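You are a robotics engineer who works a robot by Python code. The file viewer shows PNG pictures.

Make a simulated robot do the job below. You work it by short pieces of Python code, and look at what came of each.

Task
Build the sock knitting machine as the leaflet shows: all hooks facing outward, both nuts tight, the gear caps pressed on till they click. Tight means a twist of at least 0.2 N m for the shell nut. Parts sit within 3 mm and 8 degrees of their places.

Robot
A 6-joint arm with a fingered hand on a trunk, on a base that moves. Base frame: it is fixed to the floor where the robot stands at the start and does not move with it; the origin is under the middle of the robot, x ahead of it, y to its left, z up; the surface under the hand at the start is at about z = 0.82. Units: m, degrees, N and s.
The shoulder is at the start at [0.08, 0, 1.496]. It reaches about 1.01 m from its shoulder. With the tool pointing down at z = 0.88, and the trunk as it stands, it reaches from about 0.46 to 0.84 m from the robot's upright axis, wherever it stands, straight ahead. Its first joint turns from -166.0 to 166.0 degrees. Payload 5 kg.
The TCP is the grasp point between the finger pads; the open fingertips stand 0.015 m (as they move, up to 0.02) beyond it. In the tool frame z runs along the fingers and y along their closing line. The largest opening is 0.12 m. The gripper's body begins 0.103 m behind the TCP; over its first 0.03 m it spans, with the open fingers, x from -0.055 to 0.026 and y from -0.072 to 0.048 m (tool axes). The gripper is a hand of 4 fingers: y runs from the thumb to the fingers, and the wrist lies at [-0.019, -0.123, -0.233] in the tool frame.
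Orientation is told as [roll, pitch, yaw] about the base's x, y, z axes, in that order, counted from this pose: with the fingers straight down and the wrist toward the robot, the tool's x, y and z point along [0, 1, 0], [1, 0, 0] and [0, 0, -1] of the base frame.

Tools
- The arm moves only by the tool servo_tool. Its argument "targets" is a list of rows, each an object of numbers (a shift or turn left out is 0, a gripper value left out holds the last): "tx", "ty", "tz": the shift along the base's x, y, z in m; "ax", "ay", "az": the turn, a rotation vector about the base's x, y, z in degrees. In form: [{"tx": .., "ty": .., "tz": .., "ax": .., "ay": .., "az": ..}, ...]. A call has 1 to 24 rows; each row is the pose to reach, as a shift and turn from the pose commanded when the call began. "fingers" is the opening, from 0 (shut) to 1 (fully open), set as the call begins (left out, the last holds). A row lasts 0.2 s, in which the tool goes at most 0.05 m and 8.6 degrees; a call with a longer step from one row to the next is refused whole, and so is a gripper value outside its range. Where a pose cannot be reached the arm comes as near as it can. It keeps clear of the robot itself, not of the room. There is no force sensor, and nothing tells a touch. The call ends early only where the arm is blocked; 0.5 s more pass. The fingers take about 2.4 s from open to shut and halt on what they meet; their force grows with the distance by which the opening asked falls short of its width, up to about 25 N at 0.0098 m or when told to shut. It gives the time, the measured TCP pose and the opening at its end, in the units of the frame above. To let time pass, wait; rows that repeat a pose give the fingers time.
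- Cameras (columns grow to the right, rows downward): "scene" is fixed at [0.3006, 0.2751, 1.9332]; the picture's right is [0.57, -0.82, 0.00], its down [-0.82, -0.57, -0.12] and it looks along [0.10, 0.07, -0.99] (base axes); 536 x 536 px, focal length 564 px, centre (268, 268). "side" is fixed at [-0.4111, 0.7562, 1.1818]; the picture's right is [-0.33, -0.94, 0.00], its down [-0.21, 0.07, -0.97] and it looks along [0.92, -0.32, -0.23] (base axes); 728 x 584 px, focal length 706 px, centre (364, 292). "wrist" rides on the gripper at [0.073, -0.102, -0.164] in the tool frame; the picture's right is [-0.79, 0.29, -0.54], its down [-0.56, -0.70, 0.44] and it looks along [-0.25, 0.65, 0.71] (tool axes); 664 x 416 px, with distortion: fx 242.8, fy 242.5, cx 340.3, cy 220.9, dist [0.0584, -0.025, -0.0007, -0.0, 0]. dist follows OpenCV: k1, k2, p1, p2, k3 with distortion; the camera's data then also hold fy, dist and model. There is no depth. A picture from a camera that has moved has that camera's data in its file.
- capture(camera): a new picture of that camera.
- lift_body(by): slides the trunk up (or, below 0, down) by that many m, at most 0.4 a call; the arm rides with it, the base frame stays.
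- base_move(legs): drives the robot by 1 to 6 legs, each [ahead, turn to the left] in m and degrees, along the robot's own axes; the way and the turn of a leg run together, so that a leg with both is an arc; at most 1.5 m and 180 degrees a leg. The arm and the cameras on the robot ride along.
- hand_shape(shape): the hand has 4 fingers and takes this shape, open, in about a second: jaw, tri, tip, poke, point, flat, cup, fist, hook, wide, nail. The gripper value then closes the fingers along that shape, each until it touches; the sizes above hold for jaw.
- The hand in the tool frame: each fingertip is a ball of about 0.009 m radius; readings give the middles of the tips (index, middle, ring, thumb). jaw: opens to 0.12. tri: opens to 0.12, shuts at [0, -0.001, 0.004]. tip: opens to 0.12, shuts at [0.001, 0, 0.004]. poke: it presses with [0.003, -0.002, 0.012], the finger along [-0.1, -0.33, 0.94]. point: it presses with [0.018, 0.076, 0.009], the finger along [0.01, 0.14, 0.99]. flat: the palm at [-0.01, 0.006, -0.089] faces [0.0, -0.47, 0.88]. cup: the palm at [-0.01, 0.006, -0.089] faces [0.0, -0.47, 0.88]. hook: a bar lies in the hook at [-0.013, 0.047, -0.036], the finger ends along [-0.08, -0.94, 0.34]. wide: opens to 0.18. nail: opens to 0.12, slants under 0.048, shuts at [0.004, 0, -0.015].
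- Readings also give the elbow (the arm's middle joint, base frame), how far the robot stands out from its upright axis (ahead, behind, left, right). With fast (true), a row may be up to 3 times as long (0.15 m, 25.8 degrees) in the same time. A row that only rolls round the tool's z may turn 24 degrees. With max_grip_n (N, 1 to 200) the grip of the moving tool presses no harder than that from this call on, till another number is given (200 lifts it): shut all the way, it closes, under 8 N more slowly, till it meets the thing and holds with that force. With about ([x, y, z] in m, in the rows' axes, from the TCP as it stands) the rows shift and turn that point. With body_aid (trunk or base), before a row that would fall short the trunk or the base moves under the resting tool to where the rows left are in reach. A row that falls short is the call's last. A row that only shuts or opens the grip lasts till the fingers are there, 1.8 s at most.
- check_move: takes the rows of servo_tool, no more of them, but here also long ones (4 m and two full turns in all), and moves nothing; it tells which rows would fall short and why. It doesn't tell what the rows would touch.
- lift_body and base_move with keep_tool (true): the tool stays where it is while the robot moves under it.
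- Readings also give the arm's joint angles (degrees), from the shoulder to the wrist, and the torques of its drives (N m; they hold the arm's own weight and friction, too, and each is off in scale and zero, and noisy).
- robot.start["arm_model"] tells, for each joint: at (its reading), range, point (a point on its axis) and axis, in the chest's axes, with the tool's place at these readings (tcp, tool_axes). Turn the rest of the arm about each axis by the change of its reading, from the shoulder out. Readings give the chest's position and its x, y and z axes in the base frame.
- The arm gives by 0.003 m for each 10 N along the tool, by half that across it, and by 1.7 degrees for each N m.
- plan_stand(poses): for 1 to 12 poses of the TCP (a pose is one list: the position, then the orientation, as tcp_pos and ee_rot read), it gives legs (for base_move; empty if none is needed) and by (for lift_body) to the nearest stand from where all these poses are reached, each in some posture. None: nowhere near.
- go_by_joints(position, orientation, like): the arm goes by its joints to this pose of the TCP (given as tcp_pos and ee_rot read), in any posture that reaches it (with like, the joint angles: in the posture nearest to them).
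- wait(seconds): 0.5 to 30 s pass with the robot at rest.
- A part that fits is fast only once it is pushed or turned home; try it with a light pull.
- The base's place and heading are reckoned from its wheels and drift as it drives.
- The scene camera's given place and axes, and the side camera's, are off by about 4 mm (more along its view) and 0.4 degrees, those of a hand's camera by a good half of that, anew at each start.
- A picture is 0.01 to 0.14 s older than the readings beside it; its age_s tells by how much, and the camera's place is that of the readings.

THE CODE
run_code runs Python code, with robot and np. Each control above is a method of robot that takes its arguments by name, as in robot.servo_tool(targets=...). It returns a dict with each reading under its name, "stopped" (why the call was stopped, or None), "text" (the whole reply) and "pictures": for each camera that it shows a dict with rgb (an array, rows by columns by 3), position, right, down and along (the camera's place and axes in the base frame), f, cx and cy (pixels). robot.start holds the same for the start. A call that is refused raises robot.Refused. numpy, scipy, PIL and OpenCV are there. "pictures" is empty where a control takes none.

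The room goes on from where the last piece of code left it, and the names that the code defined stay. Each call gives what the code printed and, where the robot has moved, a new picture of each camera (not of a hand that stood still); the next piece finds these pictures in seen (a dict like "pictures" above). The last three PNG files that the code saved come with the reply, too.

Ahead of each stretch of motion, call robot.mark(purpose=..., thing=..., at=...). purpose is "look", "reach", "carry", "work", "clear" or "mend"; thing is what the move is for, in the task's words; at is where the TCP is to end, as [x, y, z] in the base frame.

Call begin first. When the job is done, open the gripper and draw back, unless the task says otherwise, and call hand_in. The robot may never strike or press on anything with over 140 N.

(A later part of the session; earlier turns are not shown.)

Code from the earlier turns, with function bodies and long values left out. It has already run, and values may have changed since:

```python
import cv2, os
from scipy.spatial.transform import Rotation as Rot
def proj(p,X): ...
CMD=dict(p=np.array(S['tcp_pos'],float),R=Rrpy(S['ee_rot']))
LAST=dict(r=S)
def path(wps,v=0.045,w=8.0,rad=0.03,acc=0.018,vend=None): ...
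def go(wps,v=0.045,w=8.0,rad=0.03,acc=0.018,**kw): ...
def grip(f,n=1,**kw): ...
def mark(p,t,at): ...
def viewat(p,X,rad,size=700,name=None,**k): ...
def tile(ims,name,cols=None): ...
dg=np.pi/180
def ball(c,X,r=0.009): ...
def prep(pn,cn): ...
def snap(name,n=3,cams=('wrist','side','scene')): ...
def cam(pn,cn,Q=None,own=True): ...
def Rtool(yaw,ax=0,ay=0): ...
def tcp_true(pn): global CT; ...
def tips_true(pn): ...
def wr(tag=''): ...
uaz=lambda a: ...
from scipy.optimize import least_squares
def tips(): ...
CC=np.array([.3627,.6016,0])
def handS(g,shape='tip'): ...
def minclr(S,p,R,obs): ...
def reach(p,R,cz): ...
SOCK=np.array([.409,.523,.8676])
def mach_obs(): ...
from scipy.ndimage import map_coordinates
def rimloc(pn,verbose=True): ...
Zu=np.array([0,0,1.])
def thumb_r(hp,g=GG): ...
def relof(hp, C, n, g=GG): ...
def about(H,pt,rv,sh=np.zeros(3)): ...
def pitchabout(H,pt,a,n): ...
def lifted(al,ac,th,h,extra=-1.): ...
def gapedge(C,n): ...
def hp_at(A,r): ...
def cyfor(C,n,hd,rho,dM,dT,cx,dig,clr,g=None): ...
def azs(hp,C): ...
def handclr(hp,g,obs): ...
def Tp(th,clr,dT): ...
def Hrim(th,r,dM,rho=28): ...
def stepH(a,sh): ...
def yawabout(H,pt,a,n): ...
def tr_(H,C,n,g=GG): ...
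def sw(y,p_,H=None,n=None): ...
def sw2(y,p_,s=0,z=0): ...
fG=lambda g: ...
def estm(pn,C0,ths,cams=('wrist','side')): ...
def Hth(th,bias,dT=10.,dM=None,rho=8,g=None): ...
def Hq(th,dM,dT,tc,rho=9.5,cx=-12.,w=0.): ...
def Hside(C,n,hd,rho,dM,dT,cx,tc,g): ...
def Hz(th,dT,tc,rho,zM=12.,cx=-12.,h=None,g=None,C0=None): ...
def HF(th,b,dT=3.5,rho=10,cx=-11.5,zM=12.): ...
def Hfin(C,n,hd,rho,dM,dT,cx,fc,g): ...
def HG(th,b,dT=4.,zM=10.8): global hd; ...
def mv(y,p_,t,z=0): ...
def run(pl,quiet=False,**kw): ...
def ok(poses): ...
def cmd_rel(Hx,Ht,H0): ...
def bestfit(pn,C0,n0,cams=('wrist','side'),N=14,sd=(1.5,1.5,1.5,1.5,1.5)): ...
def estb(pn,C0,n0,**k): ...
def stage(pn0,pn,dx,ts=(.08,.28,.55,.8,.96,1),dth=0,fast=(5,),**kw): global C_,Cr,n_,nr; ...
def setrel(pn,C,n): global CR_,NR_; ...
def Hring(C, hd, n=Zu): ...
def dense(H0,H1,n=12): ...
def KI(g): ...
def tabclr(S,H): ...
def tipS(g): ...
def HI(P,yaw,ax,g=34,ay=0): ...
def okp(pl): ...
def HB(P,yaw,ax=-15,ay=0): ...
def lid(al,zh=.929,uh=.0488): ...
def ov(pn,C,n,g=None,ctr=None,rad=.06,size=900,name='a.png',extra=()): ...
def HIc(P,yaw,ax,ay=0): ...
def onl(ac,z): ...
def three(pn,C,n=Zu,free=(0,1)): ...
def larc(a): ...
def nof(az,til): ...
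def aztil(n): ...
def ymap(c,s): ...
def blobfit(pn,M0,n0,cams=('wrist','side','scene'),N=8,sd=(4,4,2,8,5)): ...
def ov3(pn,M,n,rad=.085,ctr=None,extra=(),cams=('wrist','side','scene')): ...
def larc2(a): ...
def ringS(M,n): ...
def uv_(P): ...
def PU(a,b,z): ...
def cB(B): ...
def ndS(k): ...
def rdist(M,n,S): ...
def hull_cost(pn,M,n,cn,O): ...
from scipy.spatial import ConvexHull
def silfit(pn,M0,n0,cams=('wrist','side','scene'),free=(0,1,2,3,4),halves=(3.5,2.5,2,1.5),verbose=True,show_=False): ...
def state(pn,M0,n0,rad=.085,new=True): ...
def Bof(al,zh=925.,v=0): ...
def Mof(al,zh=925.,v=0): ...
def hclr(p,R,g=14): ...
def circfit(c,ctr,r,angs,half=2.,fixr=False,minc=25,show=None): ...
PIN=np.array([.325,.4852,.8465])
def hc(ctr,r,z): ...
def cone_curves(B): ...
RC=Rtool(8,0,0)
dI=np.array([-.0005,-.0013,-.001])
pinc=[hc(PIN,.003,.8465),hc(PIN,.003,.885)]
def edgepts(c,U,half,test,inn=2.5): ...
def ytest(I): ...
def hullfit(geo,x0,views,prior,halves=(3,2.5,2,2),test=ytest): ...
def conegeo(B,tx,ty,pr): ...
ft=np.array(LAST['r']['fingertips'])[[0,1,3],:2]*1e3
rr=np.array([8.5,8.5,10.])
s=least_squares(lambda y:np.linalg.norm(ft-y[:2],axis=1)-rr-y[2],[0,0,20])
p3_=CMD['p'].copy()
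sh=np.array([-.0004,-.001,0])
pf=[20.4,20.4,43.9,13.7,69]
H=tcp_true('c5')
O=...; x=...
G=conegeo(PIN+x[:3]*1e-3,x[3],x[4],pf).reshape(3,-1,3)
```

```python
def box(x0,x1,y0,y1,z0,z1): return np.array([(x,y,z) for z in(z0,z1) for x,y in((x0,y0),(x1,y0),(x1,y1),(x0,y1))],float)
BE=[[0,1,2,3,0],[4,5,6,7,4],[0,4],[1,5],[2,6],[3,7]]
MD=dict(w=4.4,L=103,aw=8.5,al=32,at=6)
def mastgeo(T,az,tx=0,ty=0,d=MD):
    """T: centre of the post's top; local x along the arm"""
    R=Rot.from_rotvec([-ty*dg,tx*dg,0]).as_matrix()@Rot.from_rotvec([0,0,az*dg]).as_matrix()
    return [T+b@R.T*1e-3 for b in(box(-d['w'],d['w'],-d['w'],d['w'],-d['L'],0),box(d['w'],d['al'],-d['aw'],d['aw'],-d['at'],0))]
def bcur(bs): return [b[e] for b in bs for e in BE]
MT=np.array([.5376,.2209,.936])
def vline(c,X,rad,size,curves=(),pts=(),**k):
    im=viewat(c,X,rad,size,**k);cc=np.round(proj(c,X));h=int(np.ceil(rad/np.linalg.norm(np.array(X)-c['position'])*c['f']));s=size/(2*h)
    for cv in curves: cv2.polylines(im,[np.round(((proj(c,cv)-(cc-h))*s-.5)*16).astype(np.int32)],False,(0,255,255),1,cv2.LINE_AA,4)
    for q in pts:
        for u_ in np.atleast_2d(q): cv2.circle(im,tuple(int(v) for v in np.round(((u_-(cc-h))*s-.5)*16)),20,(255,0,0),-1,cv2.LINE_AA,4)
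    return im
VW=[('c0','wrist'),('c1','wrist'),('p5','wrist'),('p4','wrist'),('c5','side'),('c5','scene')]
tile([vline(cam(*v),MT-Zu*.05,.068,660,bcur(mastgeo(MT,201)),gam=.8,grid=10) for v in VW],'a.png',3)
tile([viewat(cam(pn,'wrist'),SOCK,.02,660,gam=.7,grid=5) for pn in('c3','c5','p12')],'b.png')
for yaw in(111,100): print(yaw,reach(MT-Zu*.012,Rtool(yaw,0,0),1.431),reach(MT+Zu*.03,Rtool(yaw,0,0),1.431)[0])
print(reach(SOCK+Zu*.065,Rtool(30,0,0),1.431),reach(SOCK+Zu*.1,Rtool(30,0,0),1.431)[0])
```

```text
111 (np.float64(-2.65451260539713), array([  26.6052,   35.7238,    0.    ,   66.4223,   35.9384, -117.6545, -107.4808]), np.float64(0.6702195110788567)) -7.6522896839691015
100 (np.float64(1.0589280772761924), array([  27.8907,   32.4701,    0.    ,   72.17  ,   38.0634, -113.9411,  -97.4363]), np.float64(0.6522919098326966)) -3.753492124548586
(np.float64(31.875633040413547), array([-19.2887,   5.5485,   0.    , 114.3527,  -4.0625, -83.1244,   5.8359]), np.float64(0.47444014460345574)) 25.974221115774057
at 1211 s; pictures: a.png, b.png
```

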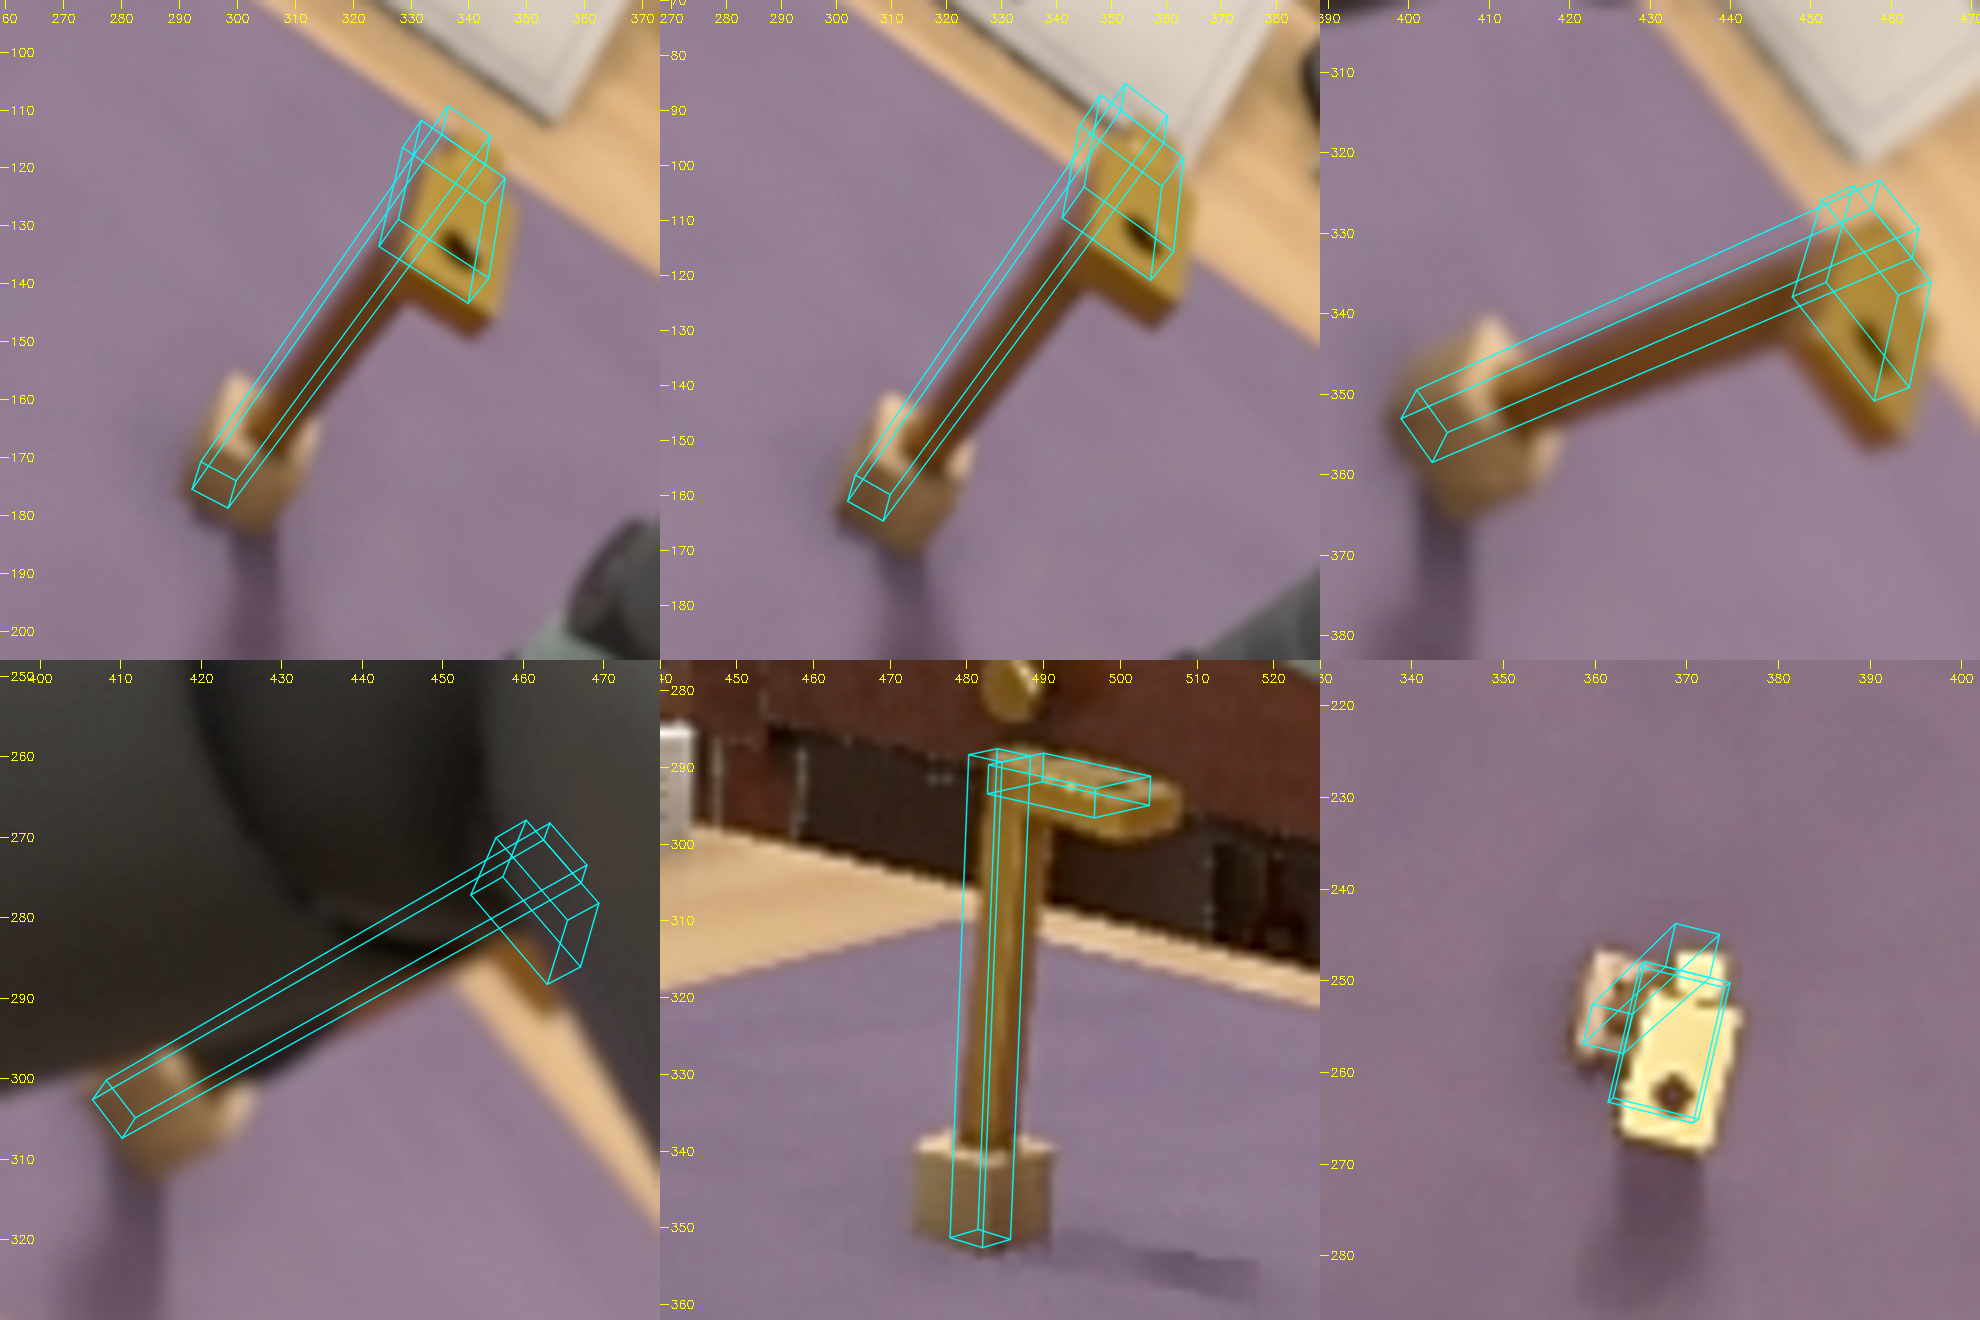

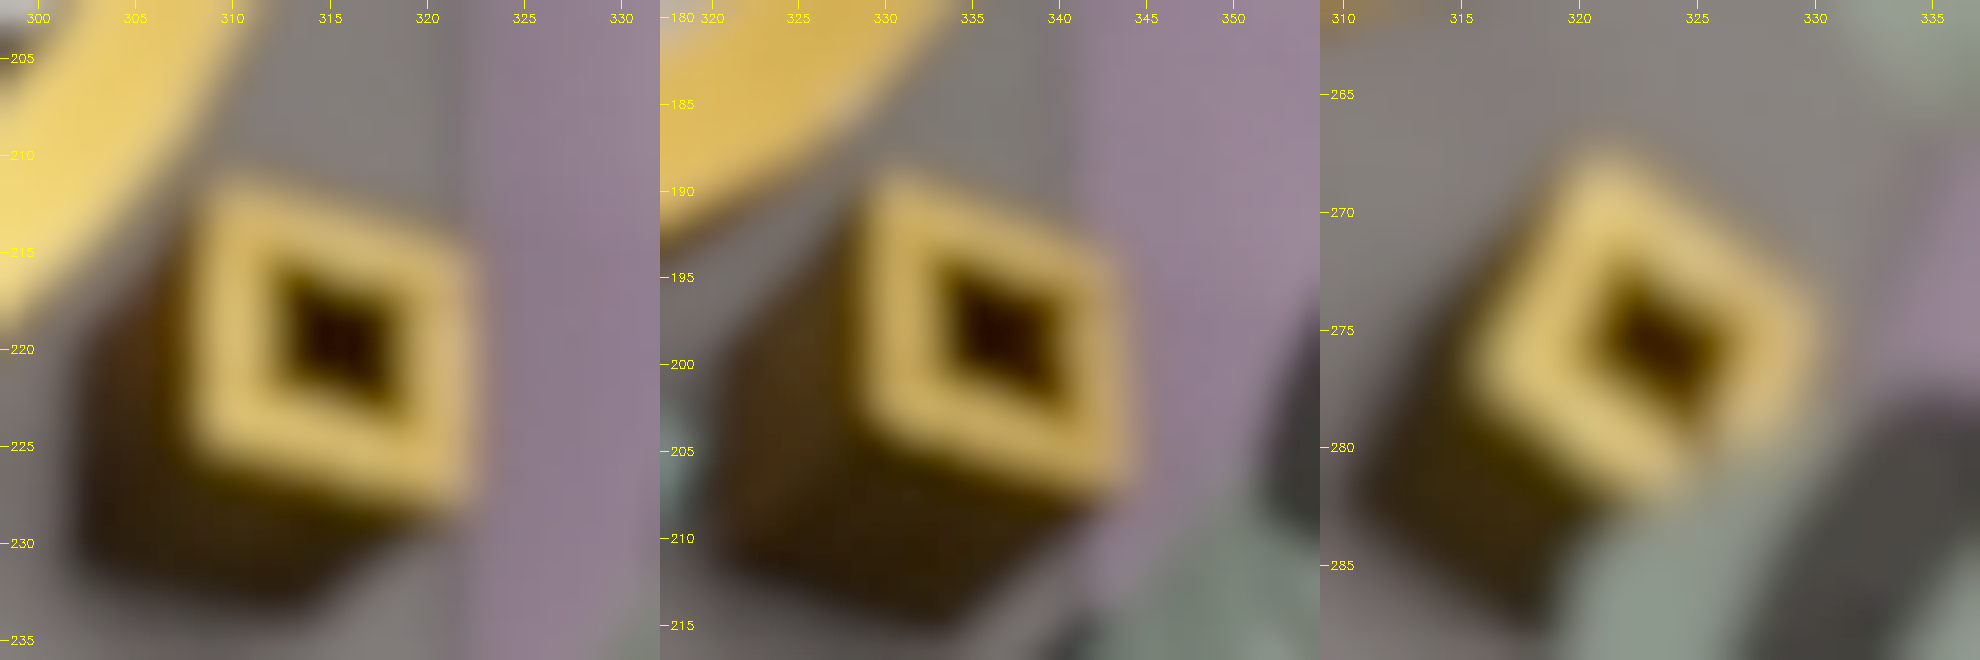

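```python
def mg(x,i):
    d=dict(w=x[6],L=103,aw=x[7],al=x[8],at=x[9]);sh=x[10+3*i[0]:13+3*i[0]] if i[0]<3 else 0*x[:3]
    return mastgeo(MT+(x[:3]+sh)*1e-3,x[3],x[4],x[5],d)[i[1]]
VW=[('c0','wrist'),('c1','wrist'),('p5','wrist'),('c5','side'),('c5','scene')]
def yt2(I):
    Y=((I[:,0]+I[:,1])/2-I[:,2])/(I.mean(1)+15);return Y[:3].mean()>.4 and Y[-3:].mean()<.2
views=[((j,b),cam(*v)) for j,v in enumerate(VW) for b in(0,1)]
x,O=hullfit(mg,[-5,-2,0,201,-2,-1,4.4,8.5,32,6]+[0]*9,views,np.array([5,5,3,5,3,3,.7,1,2,1]+[1.]*9),halves=(4,3,2.5,2,2),test=yt2)
xm=x.copy()
tile([vline(cam(*v),MT-Zu*.045,.066,660,bcur([mg(x,(j,0)),mg(x,(j,1))]),pts=[o[:,3:5] for i,c,o in O if i[0]==j],gam=.8,grid=10) for j,v in enumerate(VW)],'a.png',3)
for ax,ay in((0,-8),(0,-12),(0,8),(-8,0),(-8,-8)):
    R=Rtool(111,ax,ay);print(ax,ay,np.round(R[:,2],2),[np.round(reach(MT+Zu*z,R,1.431)[0],1) for z in(-.016,.03)])
```

```text
[61, 43, 67, 32, 77, 32, 61, 3, 17] med 0.14 [ -1.22  -3.75  -3.1  197.77  -2.1   -1.18   4.49  10.18  33.62   6.46  -1.37  -0.34   2.65  -9.67  -2.11   5.58  -3.98  -0.69   2.62] sd [0.39 0.17 0.32 0.23 0.35 0.08 0.03 0.08 0.43 0.22 1.26 0.19 0.94 1.05 0.17 0.72 1.85 0.18 1.09]
0 -8 [ 0.13  0.05 -0.99] [np.float64(0.1), np.float64(-5.1)]
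0 -12 [ 0.19  0.07 -0.98] [np.float64(1.6), np.float64(-3.5)]
0 8 [-0.13 -0.05 -0.99] [np.float64(-3.2), np.float64(-9.2)]
-8 0 [-0.05  0.13 -0.99] [np.float64(-2.0), np.float64(-7.3)]
-8 -8 [ 0.08  0.18 -0.98] [np.float64(-0.3), np.float64(-5.1)]
at 1211 s; pictures: a.png
```

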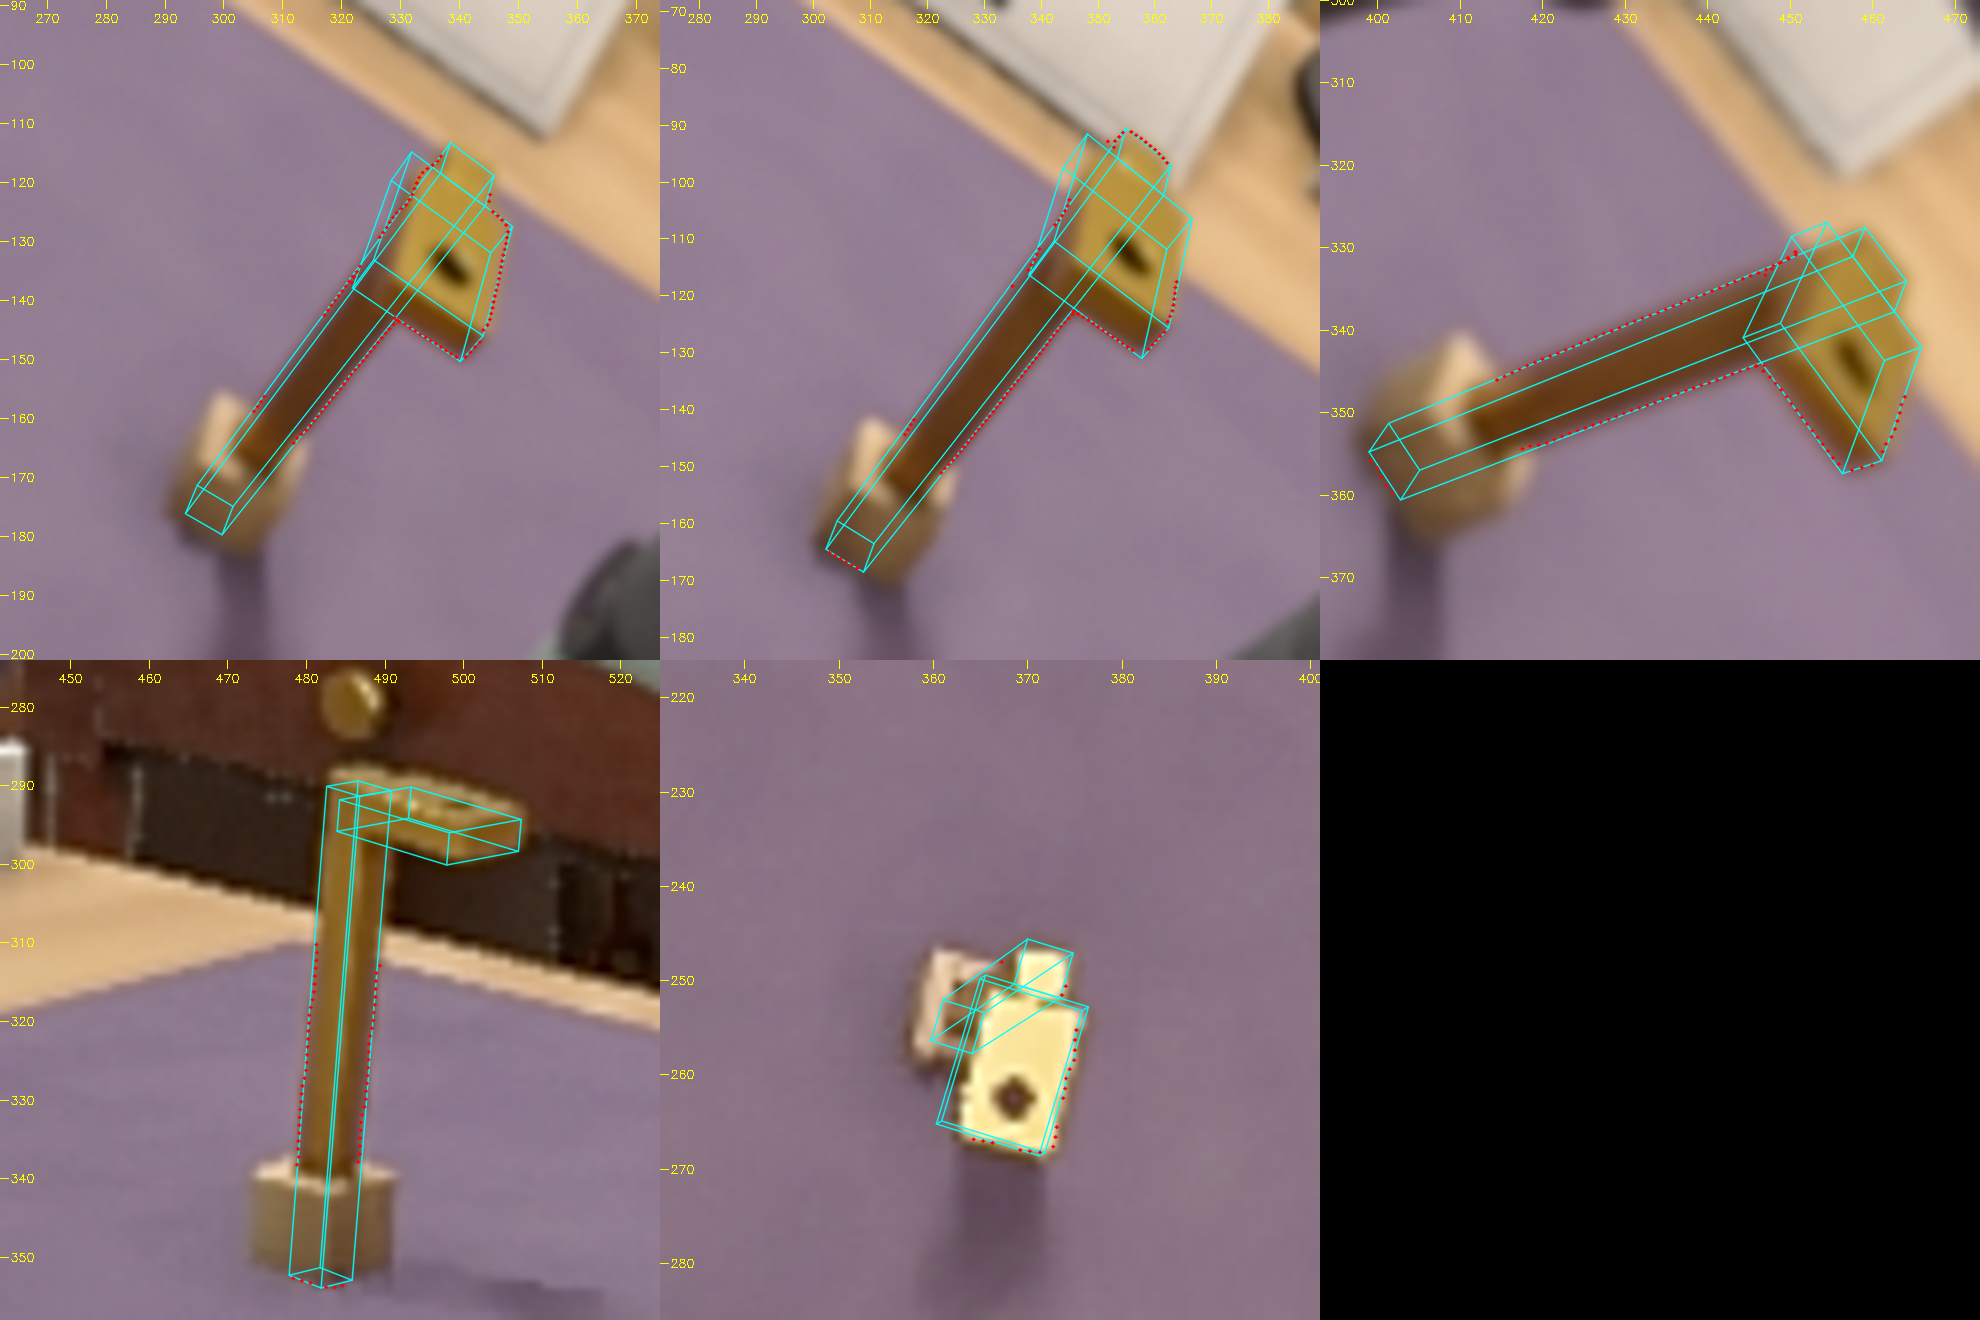

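```python
MT2=np.array([.5335,.218,.936])
for cz in(1.431,1.47,1.50,1.53):
    print(cz,[(ay,[(round(float(q[0]),1),round(float(q[2]),3)) for q in(reach(MT2+Zu*z,Rtool(110,0,ay),cz) for z in(-.017,.012))]) for ay in(0,-8,-14)])
def edgepts(c,U,half,test,inn=2.5,skip=()):
    f=c['rgb'].astype(float);hv=ConvexHull(U).vertices;ctr=U.mean(0);o=[]
    for i1,i2 in zip(hv,np.roll(hv,-1)):
        d=U[i2]-U[i1];L=np.linalg.norm(d)
        if L<.3 or (i1 in skip and i2 in skip): continue
        nn=np.array([d[1],-d[0]])/L;nn*=np.sign(nn@(U[i1]-ctr))
        for w in((.5,) if L<3 else np.linspace(0,1,int(L)+1)[1:-1]):
            u0=U[i1]*(1-w)+U[i2]*w;s=np.arange(-min(half+.5,max(inn,half)),half+.51,.25);Q=u0+s[:,None]*nn-.5
            if Q.min()<1 or Q[:,0].max()>f.shape[1]-2 or Q[:,1].max()>f.shape[0]-2: continue
            I=np.stack([map_coordinates(f[...,ch],[Q[:,1],Q[:,0]],order=1) for ch in range(3)],1)
            if not test(I): continue
            dv=I[-2:].mean(0)-I[:2].mean(0)
            if np.linalg.norm(dv)<20: continue
            g=(I-I[:2].mean(0))@dv/(dv@dv)
            if g.min()<-.3 or g.max()>1.3: continue
            i=np.argmax(g>.5);o.append((i1,i2,w,*(u0+(s[i-1]+(.5-g[i-1])/(g[i]-g[i-1])*.25)*nn),*nn))
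    return np.array(o)
def mfit(bodies,x0,cams,prior,halves=(3,2.5,2,2),test=yt2,foot=False,wt=None):
    """bodies(x,j): [post, arm] for view j; outline points hidden by the other body are left out"""
    x=np.array(x0,float)
    for half in halves:
        O=[]
        for j,c in enumerate(cams):
            Us=[proj(c,b) for b in bodies(x,j)]
            for b in(0,1):
                o=edgepts(c,Us[b],half,test,skip=(0,1,2,3) if b==0 and not foot else())
                if len(o)==0: continue
                hl=Us[1-b][ConvexHull(Us[1-b]).vertices].astype(np.float32);q=Us[b][o[:,0].astype(int)]*(1-o[:,2:3])+Us[b][o[:,1].astype(int)]*o[:,2:3]
                o=o[[cv2.pointPolygonTest(hl,tuple(map(float,p)),True)<-half-.5 for p in q]]
                if len(o): O.append((j,b,c,o))
        def res(y):
            r=[]
            for j,b,c,o in O:
                P=bodies(y,j)[b];r.append(((proj(c,P[o[:,0].astype(int)]*(1-o[:,2:3])+P[o[:,1].astype(int)]*o[:,2:3])-o[:,3:5])*o[:,5:7]).sum(1)/.3)
            return np.concatenate(r)
        s=least_squares(lambda y:np.r_[(lambda r:np.sign(r)*np.sqrt(2*(np.sqrt(1+r*r)-1)))(res(y))*.5,(y-x0)/prior],x);x=s.x
    sd=np.sqrt(np.diag(np.linalg.inv(s.jac.T@s.jac)));print([(o[0],o[1],len(o[3])) for o in O],'med %.2f'%(np.median(abs(res(x)))*.3),'\n',np.round(x,2).tolist(),'\n sd',np.round(sd,2).tolist());return x,O
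def yt3(I):
    Y=((I[:,0]+I[:,1])/2-I[:,2])/(I.mean(1)+15);i=I[:3].mean(0);o=I[-3:].mean(0)
    return Y[:3].mean()>.4 and (Y[-3:].mean()<.2 or (o.mean()<50 and i.mean()>75))
def mb(x,j):
    d=dict(w=x[6],L=82,aw=x[7],al=x[8],at=x[9]);sh=x[10+3*j:13+3*j] if j<3 else 0*x[:3]
    return mastgeo(MT2+(x[:3]+sh)*1e-3,x[3],x[4],x[5],d)
x,O=mfit(mb,[0,0,0,201,-2,-1,4.3,8.5,32,6]+[0]*9,[cam(*v) for v in VW],np.array([4,4,2,5,3,3,.5,.7,2,.7]+[.8]*9),test=yt3);xm=x.copy()
tile([vline(cam(*v),MT-Zu*.045,.066,660,bcur(mb(x,j)),pts=[o[3][:,3:5] for o in O if o[0]==j],gam=.8,grid=10) for j,v in enumerate(VW)],'a.png',3)
```

```text
1.431 [(0, [(-2.3, 0.667), (-5.8, 0.656)]), (-8, [(0.1, 0.642), (-3.2, 0.63)]), (-14, [(2.4, 0.625), (-0.8, 0.612)])]
1.47 [(0, [(2.9, 0.685), (-1.0, 0.672)]), (-8, [(4.9, 0.66), (1.3, 0.646)]), (-14, [(7.1, 0.643), (3.6, 0.629)])]
1.5 [(0, [(7.3, 0.699), (3.0, 0.685)]), (-8, [(8.9, 0.675), (5.0, 0.66)]), (-14, [(10.9, 0.658), (7.2, 0.644)])]
1.53 [(0, [(12.2, 0.715), (7.4, 0.7)]), (-8, [(13.2, 0.691), (9.0, 0.675)]), (-14, [(14.9, 0.675), (11.0, 0.659)])]
[(0, 0, 57), (0, 1, 35), (1, 0, 88), (1, 1, 24), (2, 0, 65), (2, 1, 25), (3, 0, 57), (3, 1, 15), (4, 0, 1), (4, 1, 23)] med 0.08 
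 [1.55, -1.5, -0.64, 201.5, -4.45, -1.22, 4.34, 8.76, 32.91, 7.02, 0.59, 0.34, 0.61, -0.31, -0.68, -0.28, -0.01, -0.22, -0.04] 
 sd [0.7, 0.25, 0.4, 0.59, 0.68, 0.17, 0.04, 0.25, 0.63, 0.28, 0.66, 0.25, 0.49, 0.68, 0.25, 0.42, 0.71, 0.21, 0.45]
at 1211 s; pictures: a.png
```

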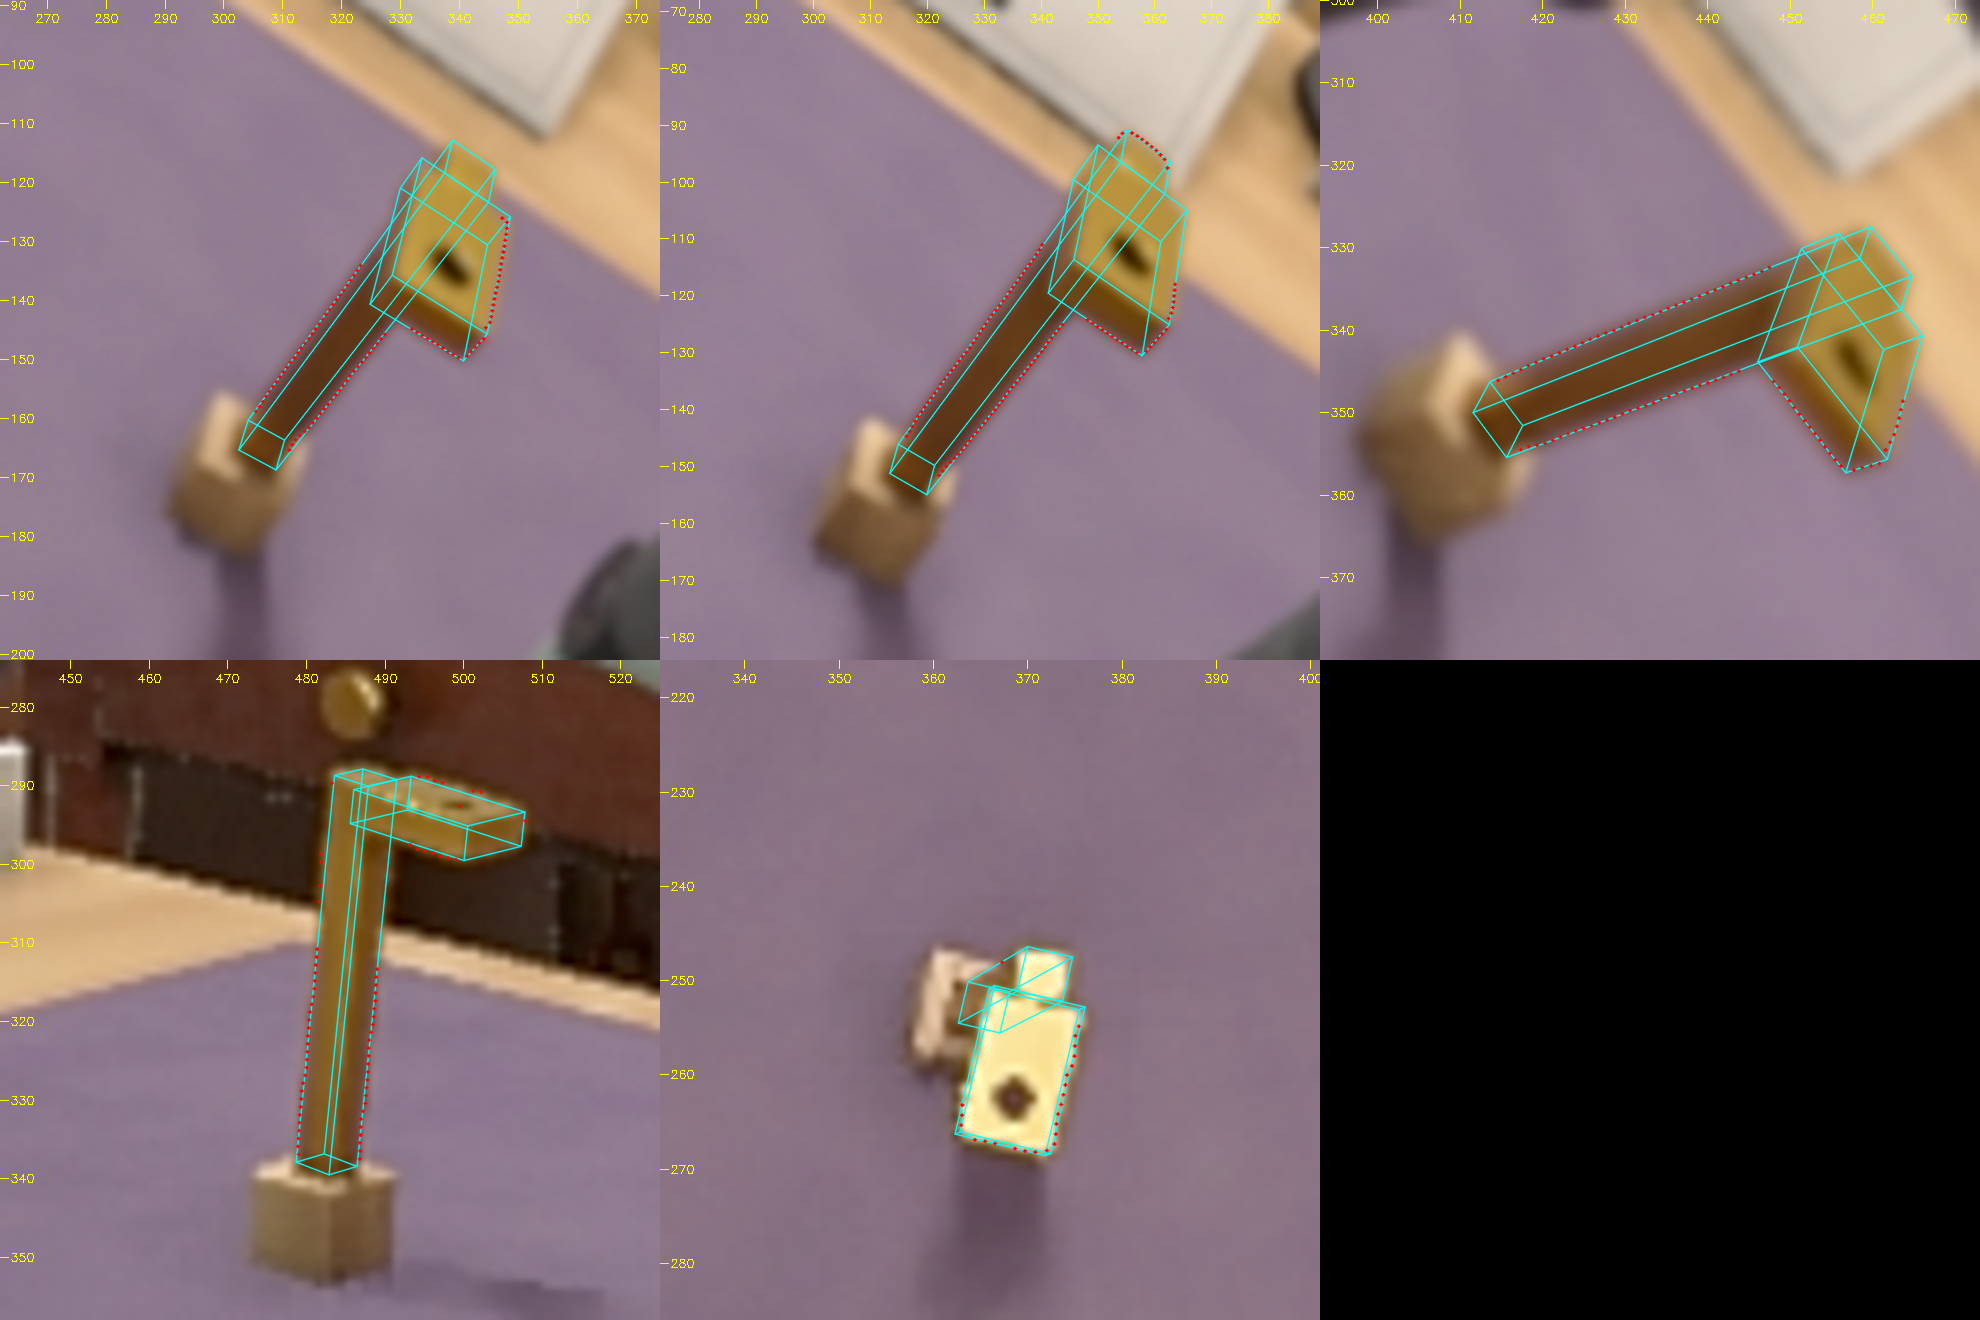

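```python
mark('clear','yarn cone',CMD['p']+Zu*.07)
grip(.43,1,quiet=True);print(np.round(np.array(LAST['r']['fingertips'])*1e3,1).tolist())
r=robot.lift_body(by=.07);LAST['r']=r;CMD['p']=CMD['p']+Zu*.07;print(r['tcp_pos'],r['stopped'],np.round((np.array(r['tcp_pos'])-CMD['p'])*1e3,1),r['chest_position'] if 'chest_position' in r else '')
snap('c6',2);prep('c6','wrist')
x,O=hullfit(lambda x,i:conegeo(PIN+x[:3]*1e-3,x[3],x[4],pf),[0,0,-1,0,0],[(0,cam('c6','side')),(1,cam('c6','wrist'))],np.array([5,5,5,4,4.]))
G=conegeo(PIN+x[:3]*1e-3,x[3],x[4],pf).reshape(3,-1,3)
tile([viewat(c,PIN+Zu*.04,.07,800,gam=.8,grid=10,curves=list(G)+pinc) for i,c,o in O],'a.png')
```

```text
[[10.5, 35.1, 5.3], [-11.1, 34.9, 5.3], [-33.2, -8.1, -66.5], [0.3, -35.9, 4.0]]
[0.3263, 0.4868, 0.9545] None [ 1.8  0.2 -1. ] 
[153, 91] med 0.34 [ 0.09  0.12 -1.14  1.08 -1.44] sd [0.25 0.1  0.15 0.26 0.15]
at 1213 s; pictures: scene, wrist, side, a.png
```

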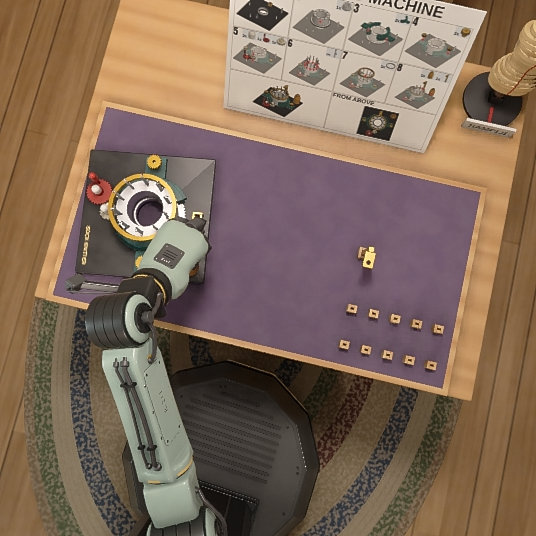

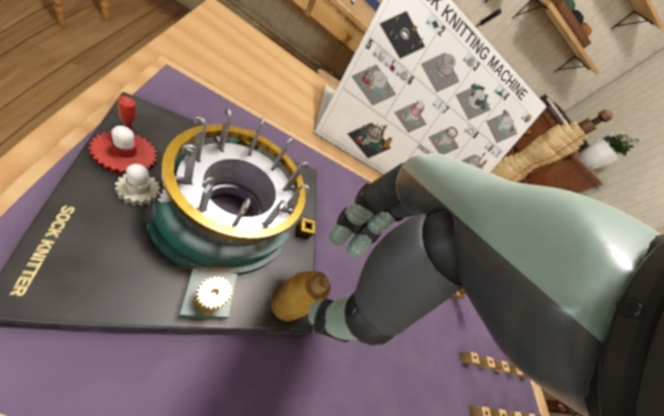

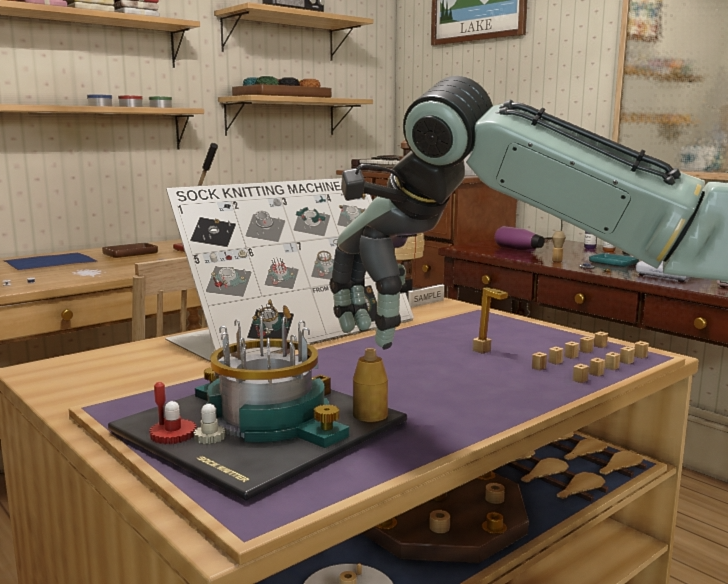

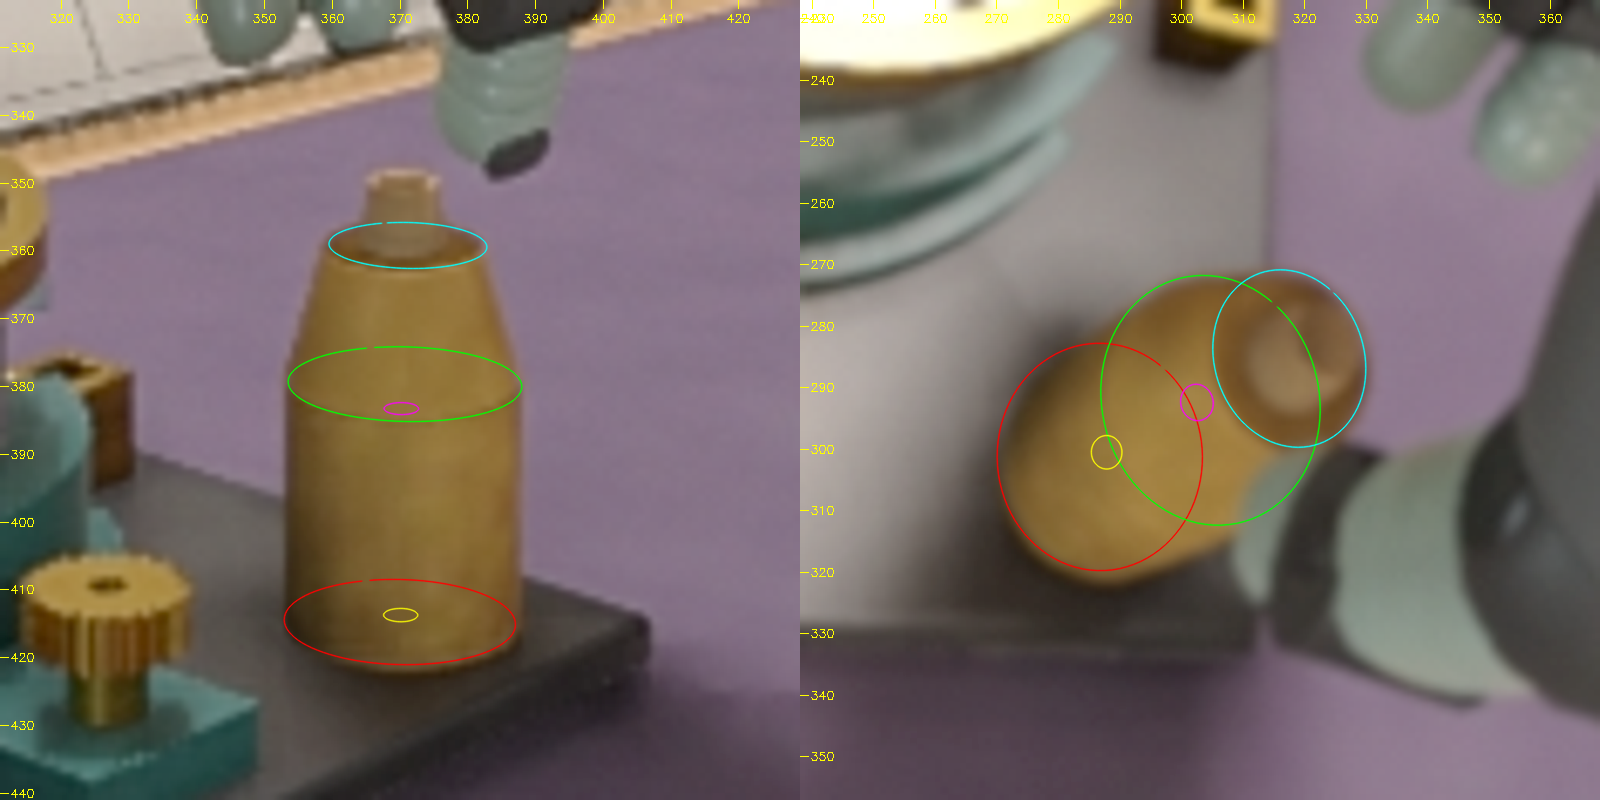

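```python
MT3=MT2+xm[:3]*1e-3;axM=np.array([-.0700,-.0225,1.]);axM/=np.linalg.norm(axM)
RM=Rtool(111.5,0,-4.2);print(np.round(RM[:,2],3),np.round(-axM,3))
gM=MT3-axM*.019+uaz(201.5)*.0005-RM@np.array([.001,0,.0042])
hv=gM+axM*.028-dI
W=[(np.array([.38,.41,.965]),Rtool(32,0,-1)),(hv+np.array([-.01,.015,.018]),Rtool(107,0,-4)),(hv,RM,.012)]
pl=path(W,v=.04,rad=.04,acc=.012);print(len(pl),okp(pl),okp(pl+[(gM-dI,RM)]))
ob=mach_obs();ob.update(cone=(PIN[:2],.021,.892),core=(PIN[:2],.014,.928),ring=(CC,.065,.922),mast=(MT3[:2],.007,.936),arm=((MT3+uaz(201.5)*.02)[:2],.016,.936))
print([minclr(handS(max(43,138-20*i),'tip'),p+dI,R,ob) for i,(p,R) in enumerate(pl)])
mark('reach','mast',gM)
LAST['r']=robot.hand_shape(shape='tip')
run(pl,fingers=.2,max_grip_n=10);tips()
snap('m0',3);prep('m0','wrist');H=tcp_true('m0');T=tips_true('m0')
MD.update(w=4.3,aw=8.7,al=33,at=6.8)
def mb1(x,j,L=82): return mastgeo(MT3+(x[:3]+(x[6:9] if j==0 else 0))*1e-3,x[3],x[4],x[5],{**MD,'L':L})
x,O=mfit(mb1,[0,0,0,201.5,-4,-1.2,0,0,0],[cam('m0',cn) for cn in('wrist','side')],np.array([1.5,1.5,1,2,1,1,1.5,1.5,1.5]),test=yt3)
tile([vline(cam('m0',cn),MT3-Zu*.03,.075,950,bcur(mb1(x,j))+[ball(cam('m0',cn),T[0],.0087),ball(cam('m0',cn),T[3],.01)],pts=[o[3][:,3:5] for o in O if o[0]==j],gam=.8,grid=10) for j,cn in enumerate(('wrist','side'))],'a.png')
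```

```text
[ 0.068  0.027 -0.997] [ 0.07   0.022 -0.997]
18 ok ok
[('ring', 48), ('core', 39), ('core', 41), ('core', 61), ('core', 86), ('core', 105), ('core', 124), ('arm', 133), ('arm', 108), ('arm', 83), ('arm', 59), ('arm', 37), ('arm', 20), ('arm', 17), ('mast', 16), ('arm', 12), ('arm', 7), ('arm', 6)]
t 1218.3 tcp [0.5347, 0.2164, 0.9496] [-4.0, -0.5, 111.5] err mm [-0.4 -1.3  0. ] deg [0.39 0.37 0.  ] w 0.0233 stop None
   q [27.9, 32.9, 0.0, 64.1, 36.0, -111.6, -114.0] tq [-0.67, 23.22, 0.84, 9.67, 1.2, -0.51, 0.21] chest [-0.0793, 0.1854, 1.5]
t 1218.3 gap 42.6 w 0.0233 [[1.2, 20.8, 4.5], [0.1, -21.8, 3.9]]
[(0, 0, 45), (0, 1, 66), (1, 0, 55), (1, 1, 7)] med 0.07 
 [-0.76, 0.75, -0.64, 201.84, -3.74, -1.35, -0.56, -0.16, 0.81] 
 sd [0.92, 0.64, 0.4, 0.47, 0.21, 0.45, 0.93, 0.78, 0.77]
at 1218 s; pictures: scene, wrist, side, a.png
```

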